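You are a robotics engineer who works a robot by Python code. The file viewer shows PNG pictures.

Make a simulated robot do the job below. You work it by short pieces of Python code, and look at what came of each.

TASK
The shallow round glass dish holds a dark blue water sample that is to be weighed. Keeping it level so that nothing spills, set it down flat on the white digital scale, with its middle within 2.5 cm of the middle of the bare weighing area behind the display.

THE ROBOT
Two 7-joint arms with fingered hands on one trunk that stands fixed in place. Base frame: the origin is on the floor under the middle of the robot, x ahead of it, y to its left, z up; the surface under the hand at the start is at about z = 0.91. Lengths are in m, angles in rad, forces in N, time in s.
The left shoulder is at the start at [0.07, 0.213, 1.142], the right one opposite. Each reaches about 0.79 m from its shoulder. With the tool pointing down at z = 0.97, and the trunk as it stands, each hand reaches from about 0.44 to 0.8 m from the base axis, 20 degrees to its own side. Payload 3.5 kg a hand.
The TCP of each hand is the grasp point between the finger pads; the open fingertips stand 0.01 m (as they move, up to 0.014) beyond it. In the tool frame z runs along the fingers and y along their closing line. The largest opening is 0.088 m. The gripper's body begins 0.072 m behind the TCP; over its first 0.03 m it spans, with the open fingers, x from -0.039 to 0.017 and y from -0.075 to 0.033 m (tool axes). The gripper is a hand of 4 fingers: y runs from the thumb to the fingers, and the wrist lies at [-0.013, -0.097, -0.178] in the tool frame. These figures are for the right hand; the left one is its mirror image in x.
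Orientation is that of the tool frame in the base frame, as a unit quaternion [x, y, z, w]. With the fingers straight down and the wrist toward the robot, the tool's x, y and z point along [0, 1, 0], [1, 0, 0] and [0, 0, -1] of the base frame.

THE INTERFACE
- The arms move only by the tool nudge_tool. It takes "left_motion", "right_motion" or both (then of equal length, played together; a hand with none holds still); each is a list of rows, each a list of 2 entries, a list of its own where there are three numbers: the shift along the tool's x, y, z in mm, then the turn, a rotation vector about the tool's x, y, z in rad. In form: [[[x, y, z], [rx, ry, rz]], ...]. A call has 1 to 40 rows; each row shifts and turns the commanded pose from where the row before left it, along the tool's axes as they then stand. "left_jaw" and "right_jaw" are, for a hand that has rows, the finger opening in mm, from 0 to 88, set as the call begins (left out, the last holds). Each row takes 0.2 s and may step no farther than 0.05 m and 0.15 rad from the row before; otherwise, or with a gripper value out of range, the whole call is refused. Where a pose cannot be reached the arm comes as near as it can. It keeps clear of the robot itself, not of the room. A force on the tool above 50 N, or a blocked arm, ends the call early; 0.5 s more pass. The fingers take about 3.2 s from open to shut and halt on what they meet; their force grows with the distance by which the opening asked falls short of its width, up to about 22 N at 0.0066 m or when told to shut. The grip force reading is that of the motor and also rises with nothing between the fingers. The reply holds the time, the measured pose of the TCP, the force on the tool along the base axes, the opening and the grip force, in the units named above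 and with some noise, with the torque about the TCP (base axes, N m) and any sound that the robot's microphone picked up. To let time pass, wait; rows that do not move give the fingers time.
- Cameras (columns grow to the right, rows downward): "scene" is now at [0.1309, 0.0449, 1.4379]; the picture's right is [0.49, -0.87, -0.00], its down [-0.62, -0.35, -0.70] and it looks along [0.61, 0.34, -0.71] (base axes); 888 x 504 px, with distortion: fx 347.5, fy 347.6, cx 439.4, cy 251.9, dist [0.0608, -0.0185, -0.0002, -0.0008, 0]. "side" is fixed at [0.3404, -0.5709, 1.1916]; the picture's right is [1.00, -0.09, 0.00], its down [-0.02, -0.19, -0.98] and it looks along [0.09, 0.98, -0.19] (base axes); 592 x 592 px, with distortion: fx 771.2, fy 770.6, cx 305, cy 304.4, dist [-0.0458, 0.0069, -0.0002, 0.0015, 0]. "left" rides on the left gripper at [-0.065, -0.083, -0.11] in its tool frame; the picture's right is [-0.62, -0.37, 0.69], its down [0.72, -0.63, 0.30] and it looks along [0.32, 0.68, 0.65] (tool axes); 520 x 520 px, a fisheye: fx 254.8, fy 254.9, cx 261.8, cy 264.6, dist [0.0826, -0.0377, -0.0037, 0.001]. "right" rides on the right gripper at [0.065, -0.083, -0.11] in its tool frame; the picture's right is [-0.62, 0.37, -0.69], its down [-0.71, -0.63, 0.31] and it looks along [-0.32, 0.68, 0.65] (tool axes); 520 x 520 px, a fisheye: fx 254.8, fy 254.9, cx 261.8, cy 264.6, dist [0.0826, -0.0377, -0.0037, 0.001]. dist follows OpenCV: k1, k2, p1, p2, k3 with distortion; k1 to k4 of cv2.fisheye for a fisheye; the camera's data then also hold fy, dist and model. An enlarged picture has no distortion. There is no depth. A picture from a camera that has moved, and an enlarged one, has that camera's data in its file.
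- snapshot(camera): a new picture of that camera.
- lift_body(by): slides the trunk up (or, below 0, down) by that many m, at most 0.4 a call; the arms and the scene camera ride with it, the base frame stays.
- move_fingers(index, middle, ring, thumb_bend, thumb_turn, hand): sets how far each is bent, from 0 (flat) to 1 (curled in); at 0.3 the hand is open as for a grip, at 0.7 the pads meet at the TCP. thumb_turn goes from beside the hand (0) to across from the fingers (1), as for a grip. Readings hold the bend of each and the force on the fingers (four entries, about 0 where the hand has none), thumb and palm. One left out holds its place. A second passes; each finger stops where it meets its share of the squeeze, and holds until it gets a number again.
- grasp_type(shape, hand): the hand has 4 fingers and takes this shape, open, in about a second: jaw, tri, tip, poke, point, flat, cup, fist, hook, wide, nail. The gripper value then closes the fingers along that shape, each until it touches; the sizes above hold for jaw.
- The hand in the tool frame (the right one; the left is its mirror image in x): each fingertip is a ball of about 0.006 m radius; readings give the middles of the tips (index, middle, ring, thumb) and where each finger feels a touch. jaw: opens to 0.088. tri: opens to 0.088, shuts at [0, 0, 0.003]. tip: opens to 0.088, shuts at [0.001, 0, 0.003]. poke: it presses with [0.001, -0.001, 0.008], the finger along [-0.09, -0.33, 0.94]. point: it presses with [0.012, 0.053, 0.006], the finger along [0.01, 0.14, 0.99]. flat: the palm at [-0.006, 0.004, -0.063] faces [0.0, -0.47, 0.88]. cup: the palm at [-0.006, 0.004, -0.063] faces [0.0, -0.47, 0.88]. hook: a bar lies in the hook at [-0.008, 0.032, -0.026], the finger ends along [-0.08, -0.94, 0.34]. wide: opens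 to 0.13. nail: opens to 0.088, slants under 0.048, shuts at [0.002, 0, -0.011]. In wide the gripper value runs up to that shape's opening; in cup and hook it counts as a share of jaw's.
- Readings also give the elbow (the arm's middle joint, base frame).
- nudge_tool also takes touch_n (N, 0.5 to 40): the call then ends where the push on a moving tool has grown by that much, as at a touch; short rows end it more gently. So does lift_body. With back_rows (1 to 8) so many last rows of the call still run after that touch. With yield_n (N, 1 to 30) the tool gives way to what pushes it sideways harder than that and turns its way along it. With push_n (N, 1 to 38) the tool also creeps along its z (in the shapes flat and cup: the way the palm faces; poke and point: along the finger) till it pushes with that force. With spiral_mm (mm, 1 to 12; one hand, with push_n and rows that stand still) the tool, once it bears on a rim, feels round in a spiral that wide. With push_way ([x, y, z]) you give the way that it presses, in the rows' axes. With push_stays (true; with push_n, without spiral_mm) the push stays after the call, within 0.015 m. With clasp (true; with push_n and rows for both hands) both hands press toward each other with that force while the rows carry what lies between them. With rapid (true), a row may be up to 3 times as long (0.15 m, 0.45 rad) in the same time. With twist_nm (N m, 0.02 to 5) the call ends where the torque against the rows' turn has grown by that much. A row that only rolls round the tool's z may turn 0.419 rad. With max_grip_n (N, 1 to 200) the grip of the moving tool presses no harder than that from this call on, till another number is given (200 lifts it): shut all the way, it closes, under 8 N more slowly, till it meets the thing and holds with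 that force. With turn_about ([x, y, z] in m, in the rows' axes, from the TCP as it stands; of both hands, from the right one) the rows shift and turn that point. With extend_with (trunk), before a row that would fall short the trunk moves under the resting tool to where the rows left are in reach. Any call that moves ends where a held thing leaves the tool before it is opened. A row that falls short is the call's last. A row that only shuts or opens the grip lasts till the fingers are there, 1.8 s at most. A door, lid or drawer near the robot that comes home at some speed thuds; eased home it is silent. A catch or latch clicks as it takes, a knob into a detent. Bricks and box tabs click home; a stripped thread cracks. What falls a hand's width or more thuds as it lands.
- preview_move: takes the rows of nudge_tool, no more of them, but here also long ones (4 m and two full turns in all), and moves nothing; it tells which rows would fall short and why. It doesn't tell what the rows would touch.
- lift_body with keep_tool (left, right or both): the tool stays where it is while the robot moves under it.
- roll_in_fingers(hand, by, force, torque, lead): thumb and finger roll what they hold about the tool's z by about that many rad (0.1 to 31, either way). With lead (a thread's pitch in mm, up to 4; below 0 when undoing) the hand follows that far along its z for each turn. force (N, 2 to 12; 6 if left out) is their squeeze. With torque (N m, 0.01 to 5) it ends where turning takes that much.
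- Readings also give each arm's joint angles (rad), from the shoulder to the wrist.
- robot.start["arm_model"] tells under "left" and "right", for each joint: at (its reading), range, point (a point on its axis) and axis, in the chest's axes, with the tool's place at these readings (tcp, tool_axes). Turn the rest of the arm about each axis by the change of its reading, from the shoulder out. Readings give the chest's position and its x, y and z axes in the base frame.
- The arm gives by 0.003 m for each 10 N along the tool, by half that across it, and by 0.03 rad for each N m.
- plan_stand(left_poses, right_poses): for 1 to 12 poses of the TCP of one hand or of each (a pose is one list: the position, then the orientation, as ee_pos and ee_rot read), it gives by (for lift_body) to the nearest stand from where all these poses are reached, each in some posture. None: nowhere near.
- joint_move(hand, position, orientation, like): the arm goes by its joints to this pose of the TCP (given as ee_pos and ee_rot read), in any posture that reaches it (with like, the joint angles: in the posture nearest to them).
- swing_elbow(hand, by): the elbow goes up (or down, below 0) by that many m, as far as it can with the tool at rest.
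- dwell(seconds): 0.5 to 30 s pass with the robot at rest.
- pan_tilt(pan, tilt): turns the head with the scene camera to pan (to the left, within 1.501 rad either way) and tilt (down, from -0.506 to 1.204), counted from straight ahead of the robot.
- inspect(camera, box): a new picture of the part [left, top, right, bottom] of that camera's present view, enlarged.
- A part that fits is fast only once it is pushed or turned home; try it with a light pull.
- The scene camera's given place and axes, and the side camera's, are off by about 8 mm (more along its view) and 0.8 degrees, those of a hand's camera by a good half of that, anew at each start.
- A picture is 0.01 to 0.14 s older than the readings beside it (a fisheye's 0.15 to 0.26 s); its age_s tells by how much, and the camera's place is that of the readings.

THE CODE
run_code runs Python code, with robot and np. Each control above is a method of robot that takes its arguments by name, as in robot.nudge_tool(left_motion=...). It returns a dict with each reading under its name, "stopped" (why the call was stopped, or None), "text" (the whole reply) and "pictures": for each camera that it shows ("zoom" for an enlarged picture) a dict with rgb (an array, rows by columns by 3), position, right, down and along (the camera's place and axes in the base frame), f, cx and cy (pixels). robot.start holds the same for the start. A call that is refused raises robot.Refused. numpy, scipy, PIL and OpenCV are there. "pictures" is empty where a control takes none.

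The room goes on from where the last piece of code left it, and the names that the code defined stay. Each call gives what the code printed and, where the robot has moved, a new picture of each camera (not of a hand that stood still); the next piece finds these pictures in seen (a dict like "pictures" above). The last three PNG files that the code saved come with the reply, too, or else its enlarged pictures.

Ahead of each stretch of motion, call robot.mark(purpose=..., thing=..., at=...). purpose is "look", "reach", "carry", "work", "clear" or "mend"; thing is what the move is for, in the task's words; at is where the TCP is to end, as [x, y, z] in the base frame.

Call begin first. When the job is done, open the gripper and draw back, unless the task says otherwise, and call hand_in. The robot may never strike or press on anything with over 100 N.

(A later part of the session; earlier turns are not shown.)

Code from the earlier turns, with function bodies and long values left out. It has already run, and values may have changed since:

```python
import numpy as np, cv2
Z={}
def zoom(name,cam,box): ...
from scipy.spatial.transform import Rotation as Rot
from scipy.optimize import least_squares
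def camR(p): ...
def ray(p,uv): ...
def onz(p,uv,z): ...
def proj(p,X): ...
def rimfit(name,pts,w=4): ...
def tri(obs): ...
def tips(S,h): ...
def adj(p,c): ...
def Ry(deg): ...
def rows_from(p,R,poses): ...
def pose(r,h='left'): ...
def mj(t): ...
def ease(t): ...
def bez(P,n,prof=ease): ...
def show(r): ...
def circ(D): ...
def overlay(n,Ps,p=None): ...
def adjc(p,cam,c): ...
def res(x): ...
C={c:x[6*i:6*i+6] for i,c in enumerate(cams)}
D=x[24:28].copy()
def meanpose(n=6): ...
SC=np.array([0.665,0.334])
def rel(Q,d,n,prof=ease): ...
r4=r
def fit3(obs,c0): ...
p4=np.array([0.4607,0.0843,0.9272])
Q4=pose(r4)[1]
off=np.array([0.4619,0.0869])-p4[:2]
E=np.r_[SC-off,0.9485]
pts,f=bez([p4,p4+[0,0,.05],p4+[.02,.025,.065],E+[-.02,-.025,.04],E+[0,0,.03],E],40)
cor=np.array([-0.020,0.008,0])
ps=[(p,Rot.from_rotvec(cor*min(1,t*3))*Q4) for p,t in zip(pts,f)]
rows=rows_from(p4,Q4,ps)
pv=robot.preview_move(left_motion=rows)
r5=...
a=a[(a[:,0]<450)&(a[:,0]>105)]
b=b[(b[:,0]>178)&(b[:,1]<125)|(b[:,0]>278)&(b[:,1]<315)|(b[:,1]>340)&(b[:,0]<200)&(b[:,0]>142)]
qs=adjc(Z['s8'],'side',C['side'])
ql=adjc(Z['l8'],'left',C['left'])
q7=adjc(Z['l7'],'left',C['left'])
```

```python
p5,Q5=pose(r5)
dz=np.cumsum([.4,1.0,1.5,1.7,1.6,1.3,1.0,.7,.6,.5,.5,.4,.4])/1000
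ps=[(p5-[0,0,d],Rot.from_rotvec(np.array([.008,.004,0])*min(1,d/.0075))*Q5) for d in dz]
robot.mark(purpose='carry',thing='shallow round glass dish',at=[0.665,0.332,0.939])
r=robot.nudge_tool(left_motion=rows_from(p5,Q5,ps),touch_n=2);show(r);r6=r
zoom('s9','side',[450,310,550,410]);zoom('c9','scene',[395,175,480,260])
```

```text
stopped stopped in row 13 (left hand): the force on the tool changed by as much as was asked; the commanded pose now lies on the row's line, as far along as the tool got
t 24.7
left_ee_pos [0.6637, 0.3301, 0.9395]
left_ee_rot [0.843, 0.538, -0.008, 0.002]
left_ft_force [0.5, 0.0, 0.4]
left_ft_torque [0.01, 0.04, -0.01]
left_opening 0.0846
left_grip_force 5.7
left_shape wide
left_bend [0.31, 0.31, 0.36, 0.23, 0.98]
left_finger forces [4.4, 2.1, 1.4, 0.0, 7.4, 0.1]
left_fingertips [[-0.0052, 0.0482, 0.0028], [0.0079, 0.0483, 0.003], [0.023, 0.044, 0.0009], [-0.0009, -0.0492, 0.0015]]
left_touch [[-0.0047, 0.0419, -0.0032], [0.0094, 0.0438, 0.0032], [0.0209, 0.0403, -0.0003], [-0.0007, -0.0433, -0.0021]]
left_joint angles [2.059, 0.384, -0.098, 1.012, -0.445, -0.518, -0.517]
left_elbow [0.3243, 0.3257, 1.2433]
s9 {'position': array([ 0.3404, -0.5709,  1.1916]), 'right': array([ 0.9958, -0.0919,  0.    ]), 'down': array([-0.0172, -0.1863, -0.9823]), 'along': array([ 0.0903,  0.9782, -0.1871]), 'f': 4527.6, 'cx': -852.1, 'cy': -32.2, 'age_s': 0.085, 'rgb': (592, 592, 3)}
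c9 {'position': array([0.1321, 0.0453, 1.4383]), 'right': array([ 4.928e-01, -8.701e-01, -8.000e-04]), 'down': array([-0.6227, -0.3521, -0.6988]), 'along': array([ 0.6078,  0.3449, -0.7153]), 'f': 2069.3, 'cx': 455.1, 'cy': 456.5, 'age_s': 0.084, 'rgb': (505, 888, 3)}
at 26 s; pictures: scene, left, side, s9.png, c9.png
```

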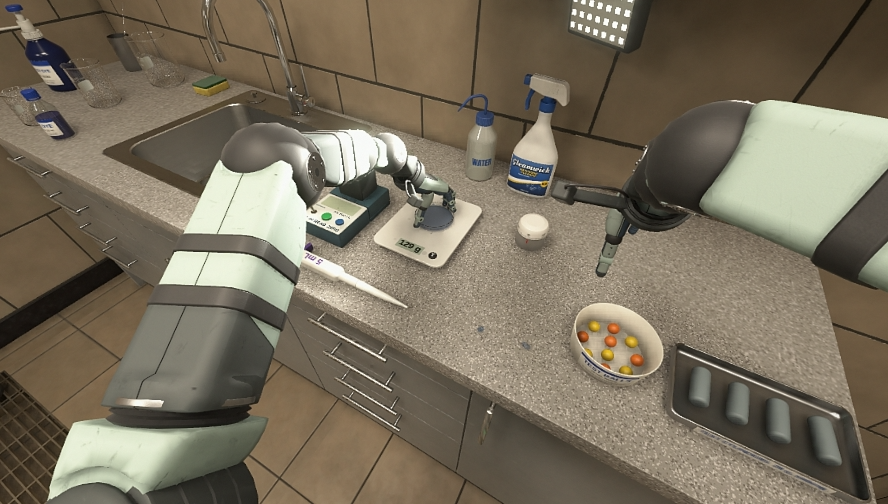

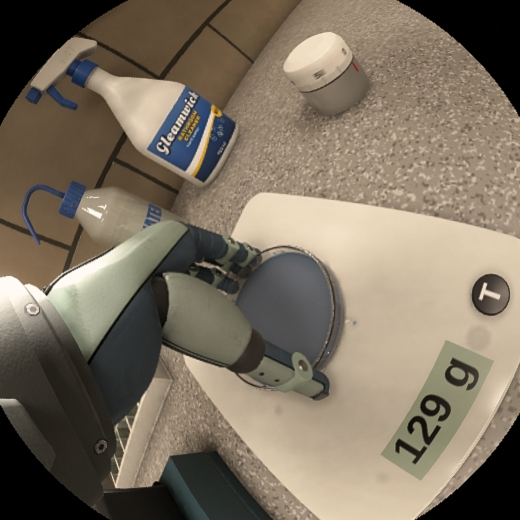

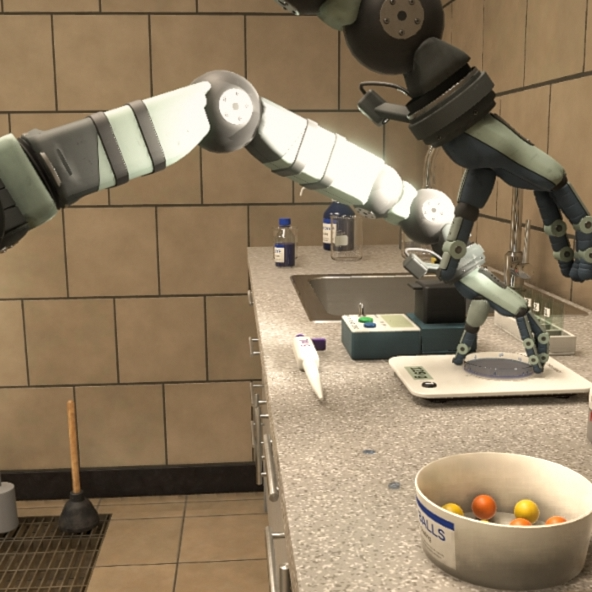

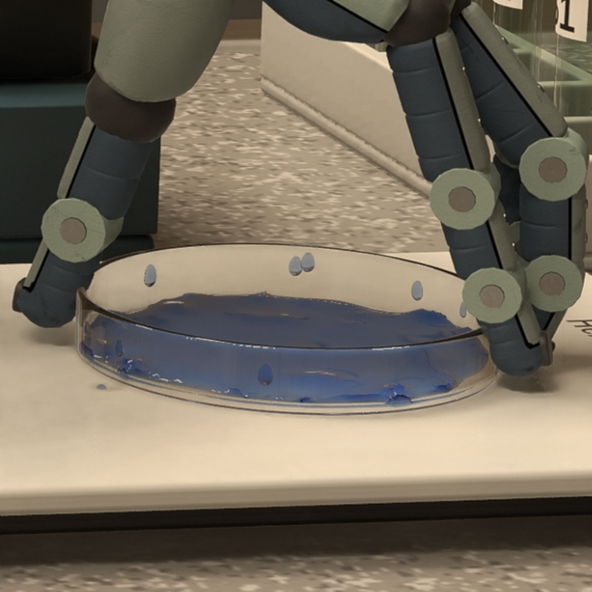

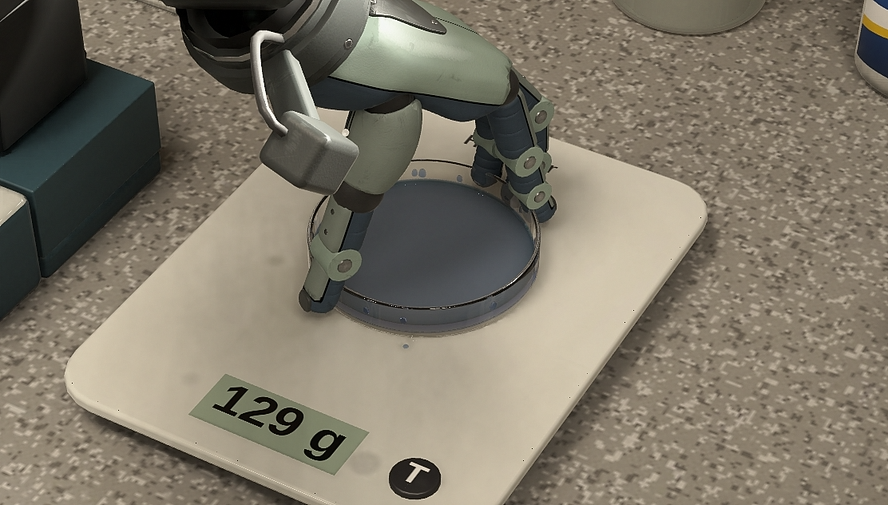

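```python
p6,Q6=pose(r6)
F=p6+[-.07,.03,.14]
robot.mark(purpose='clear',thing='shallow round glass dish',at=F.tolist())
r=robot.nudge_tool(left_motion=[[[0,0,0],[0,0,0]]]*2,left_jaw=106);show(r)
if r['left_opening']>0.1 and max(r['left_finger forces'])<0.5:
    pts,f=bez([p6,p6+[0,0,.06],p6+[0,0,.10],F],11)
    r=robot.nudge_tool(left_motion=rows_from(p6,Q6,[(p,Q6) for p in pts]));show(r)
zoom('s10','side',[450,310,550,410]);zoom('c10','scene',[385,180,485,275])
```

```text
stopped None
t 27.7
left_ee_pos [0.6637, 0.3302, 0.9393]
left_ee_rot [0.843, 0.538, -0.008, 0.002]
left_ft_force [-0.7, 0.9, -0.5]
left_mean force [0.08, -0.04, 0.21]
left_ft_torque [0.01, 0.02, 0.01]
left_opening 0.101
left_grip_force 0.0
left_shape wide
left_bend [0.24, 0.24, 0.23, 0.0, 1.0]
left_finger forces [0.0, 0.1, 0.0, 0.0, 0.0, 0.0]
left_fingertips [[-0.0049, 0.0554, -0.0006], [0.0093, 0.0593, -0.002], [0.023, 0.0588, -0.0057], [0.0003, -0.0599, -0.0032]]
left_joint angles [2.059, 0.386, -0.098, 1.014, -0.445, -0.517, -0.517]
left_elbow [0.3243, 0.3257, 1.2433]
stopped None
t 30.8
left_ee_pos [0.5945, 0.3613, 1.0797]
left_ee_rot [0.843, 0.538, -0.008, 0.002]
left_ft_force [-0.6, 0.6, 1.1]
left_ft_torque [0.02, -0.04, 0.02]
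left_opening 0.1007
left_grip_force 0.0
left_shape wide
left_bend [0.24, 0.24, 0.23, 0.0, 1.0]
left_finger forces [0.0, 0.0, 0.0, 0.0, 0.1, 0.1]
left_fingertips [[-0.0049, 0.0554, -0.0006], [0.0093, 0.0593, -0.002], [0.023, 0.0588, -0.0057], [0.0003, -0.0599, -0.0032]]
left_joint angles [2.538, 0.396, -0.286, 1.309, -0.475, -0.677, -0.538]
left_elbow [0.2476, 0.3349, 1.347]
s10 {'position': array([ 0.3404, -0.5709,  1.1916]), 'right': array([ 0.9958, -0.0919,  0.    ]), 'down': array([-0.0172, -0.1863, -0.9823]), 'along': array([ 0.0903,  0.9782, -0.1871]), 'f': 4527.6, 'cx': -852.1, 'cy': -32.2, 'age_s': 0.078, 'rgb': (592, 592, 3)}
c10 {'position': array([0.1316, 0.0455, 1.4383]), 'right': array([ 4.928e-01, -8.701e-01, -5.000e-04]), 'down': array([-0.6225, -0.3522, -0.6989]), 'along': array([ 0.608 ,  0.3447, -0.7152]), 'f': 1851.7, 'cx': 467.1, 'cy': 381.8, 'age_s': 0.076, 'rgb': (505, 888, 3)}
at 31 s; pictures: scene, left, side, s10.png, c10.png
```

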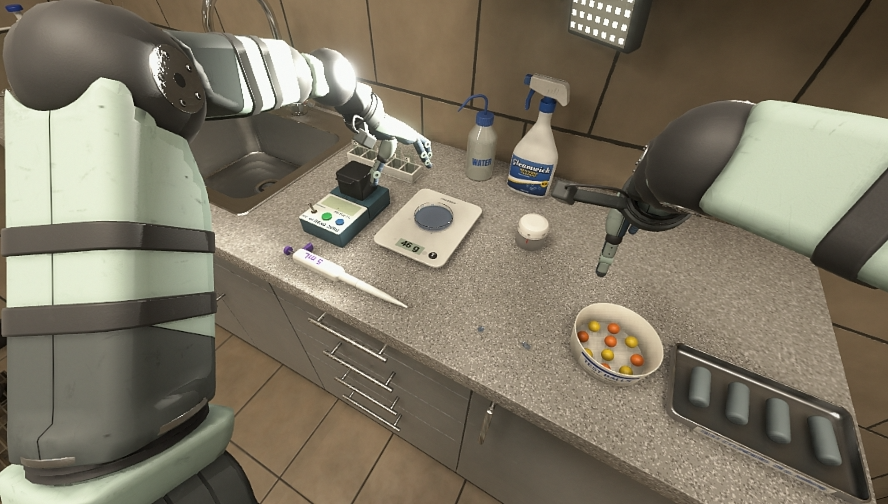

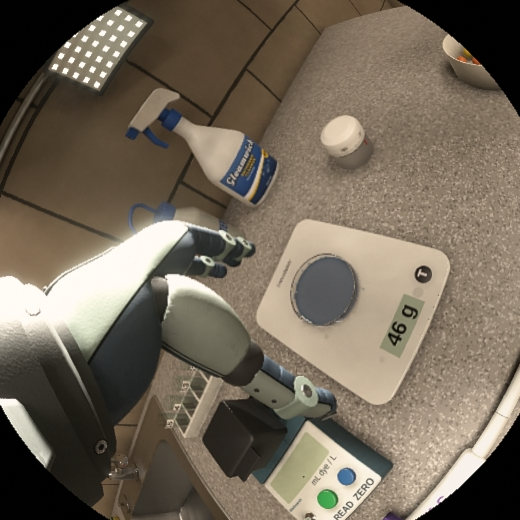

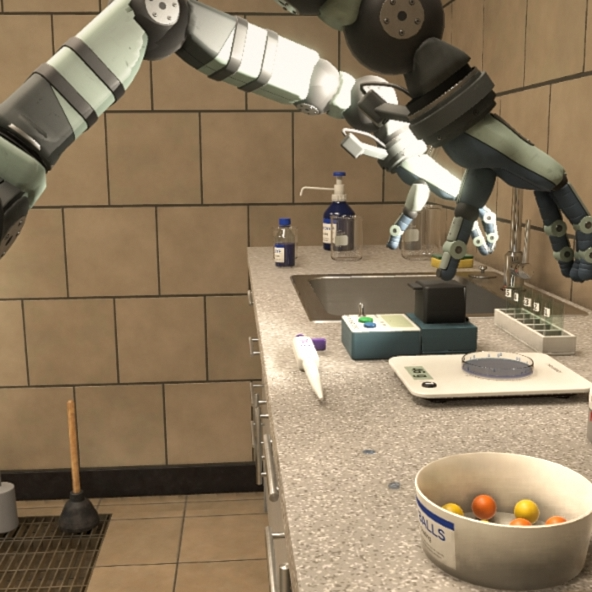

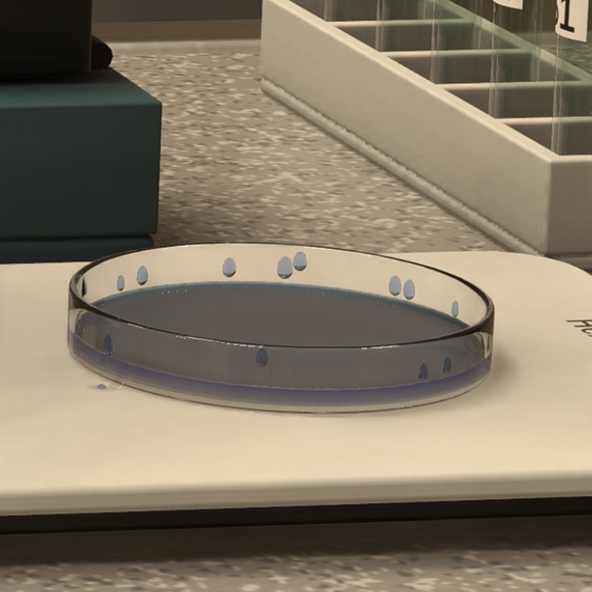

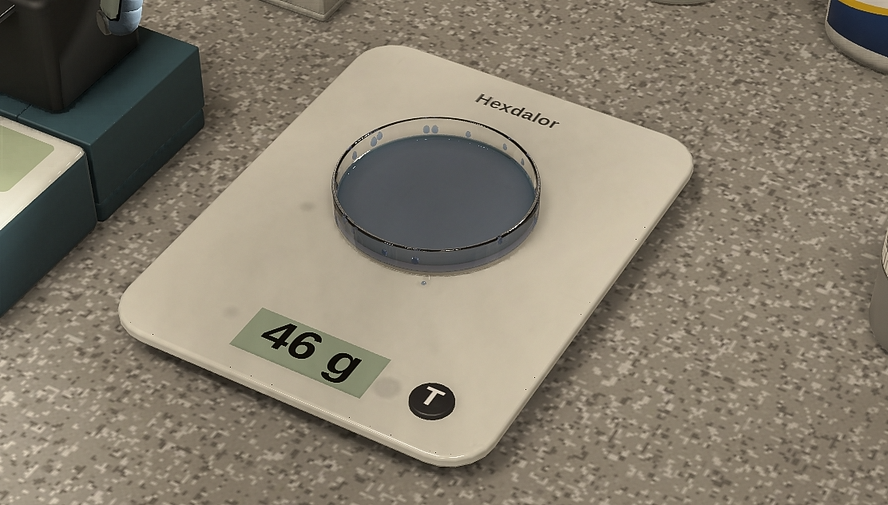

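```python
q=adjc(Z['c10'],'scene',C['scene'])
a=rimfit('c10',[(333,185),(360,138),(435,118),(510,139),(540,185),(505,235),(435,251),(365,233)],w=3)
P=onz(q,a,.943)[:,:2];f=least_squares(lambda v:np.linalg.norm(P-v[:2],axis=1)-v[2],[.66,.33,.043]).x
e=onz(q,[(327,334),(540,88),(245,173),(590,310)],.929)
mid=np.array([(e[0,0]+e[1,0])/2,(e[2,1]+e[3,1])/2]);print(f,mid,np.linalg.norm(f[:2]-mid))
q=adjc(Z['s10'],'side',C['side']);d=ray(q,[(285,346),(285,388),(285,403),(285,410)]);o=q['position']
print(o[2]+d[:,2]/np.linalg.norm(d[:,:2],axis=1)*(np.linalg.norm(f[:2]-o[:2])-D[3]))
```

```text
[0.66528251 0.33399699 0.04334081] [0.66938183 0.33288806] 0.004246659013743206
[0.94291706 0.93410111 0.93094537 0.9294714 ]
at 31 s; pictures: none, as the robot has not moved
```

Request:
hand_in()

```text
Handed in.
```

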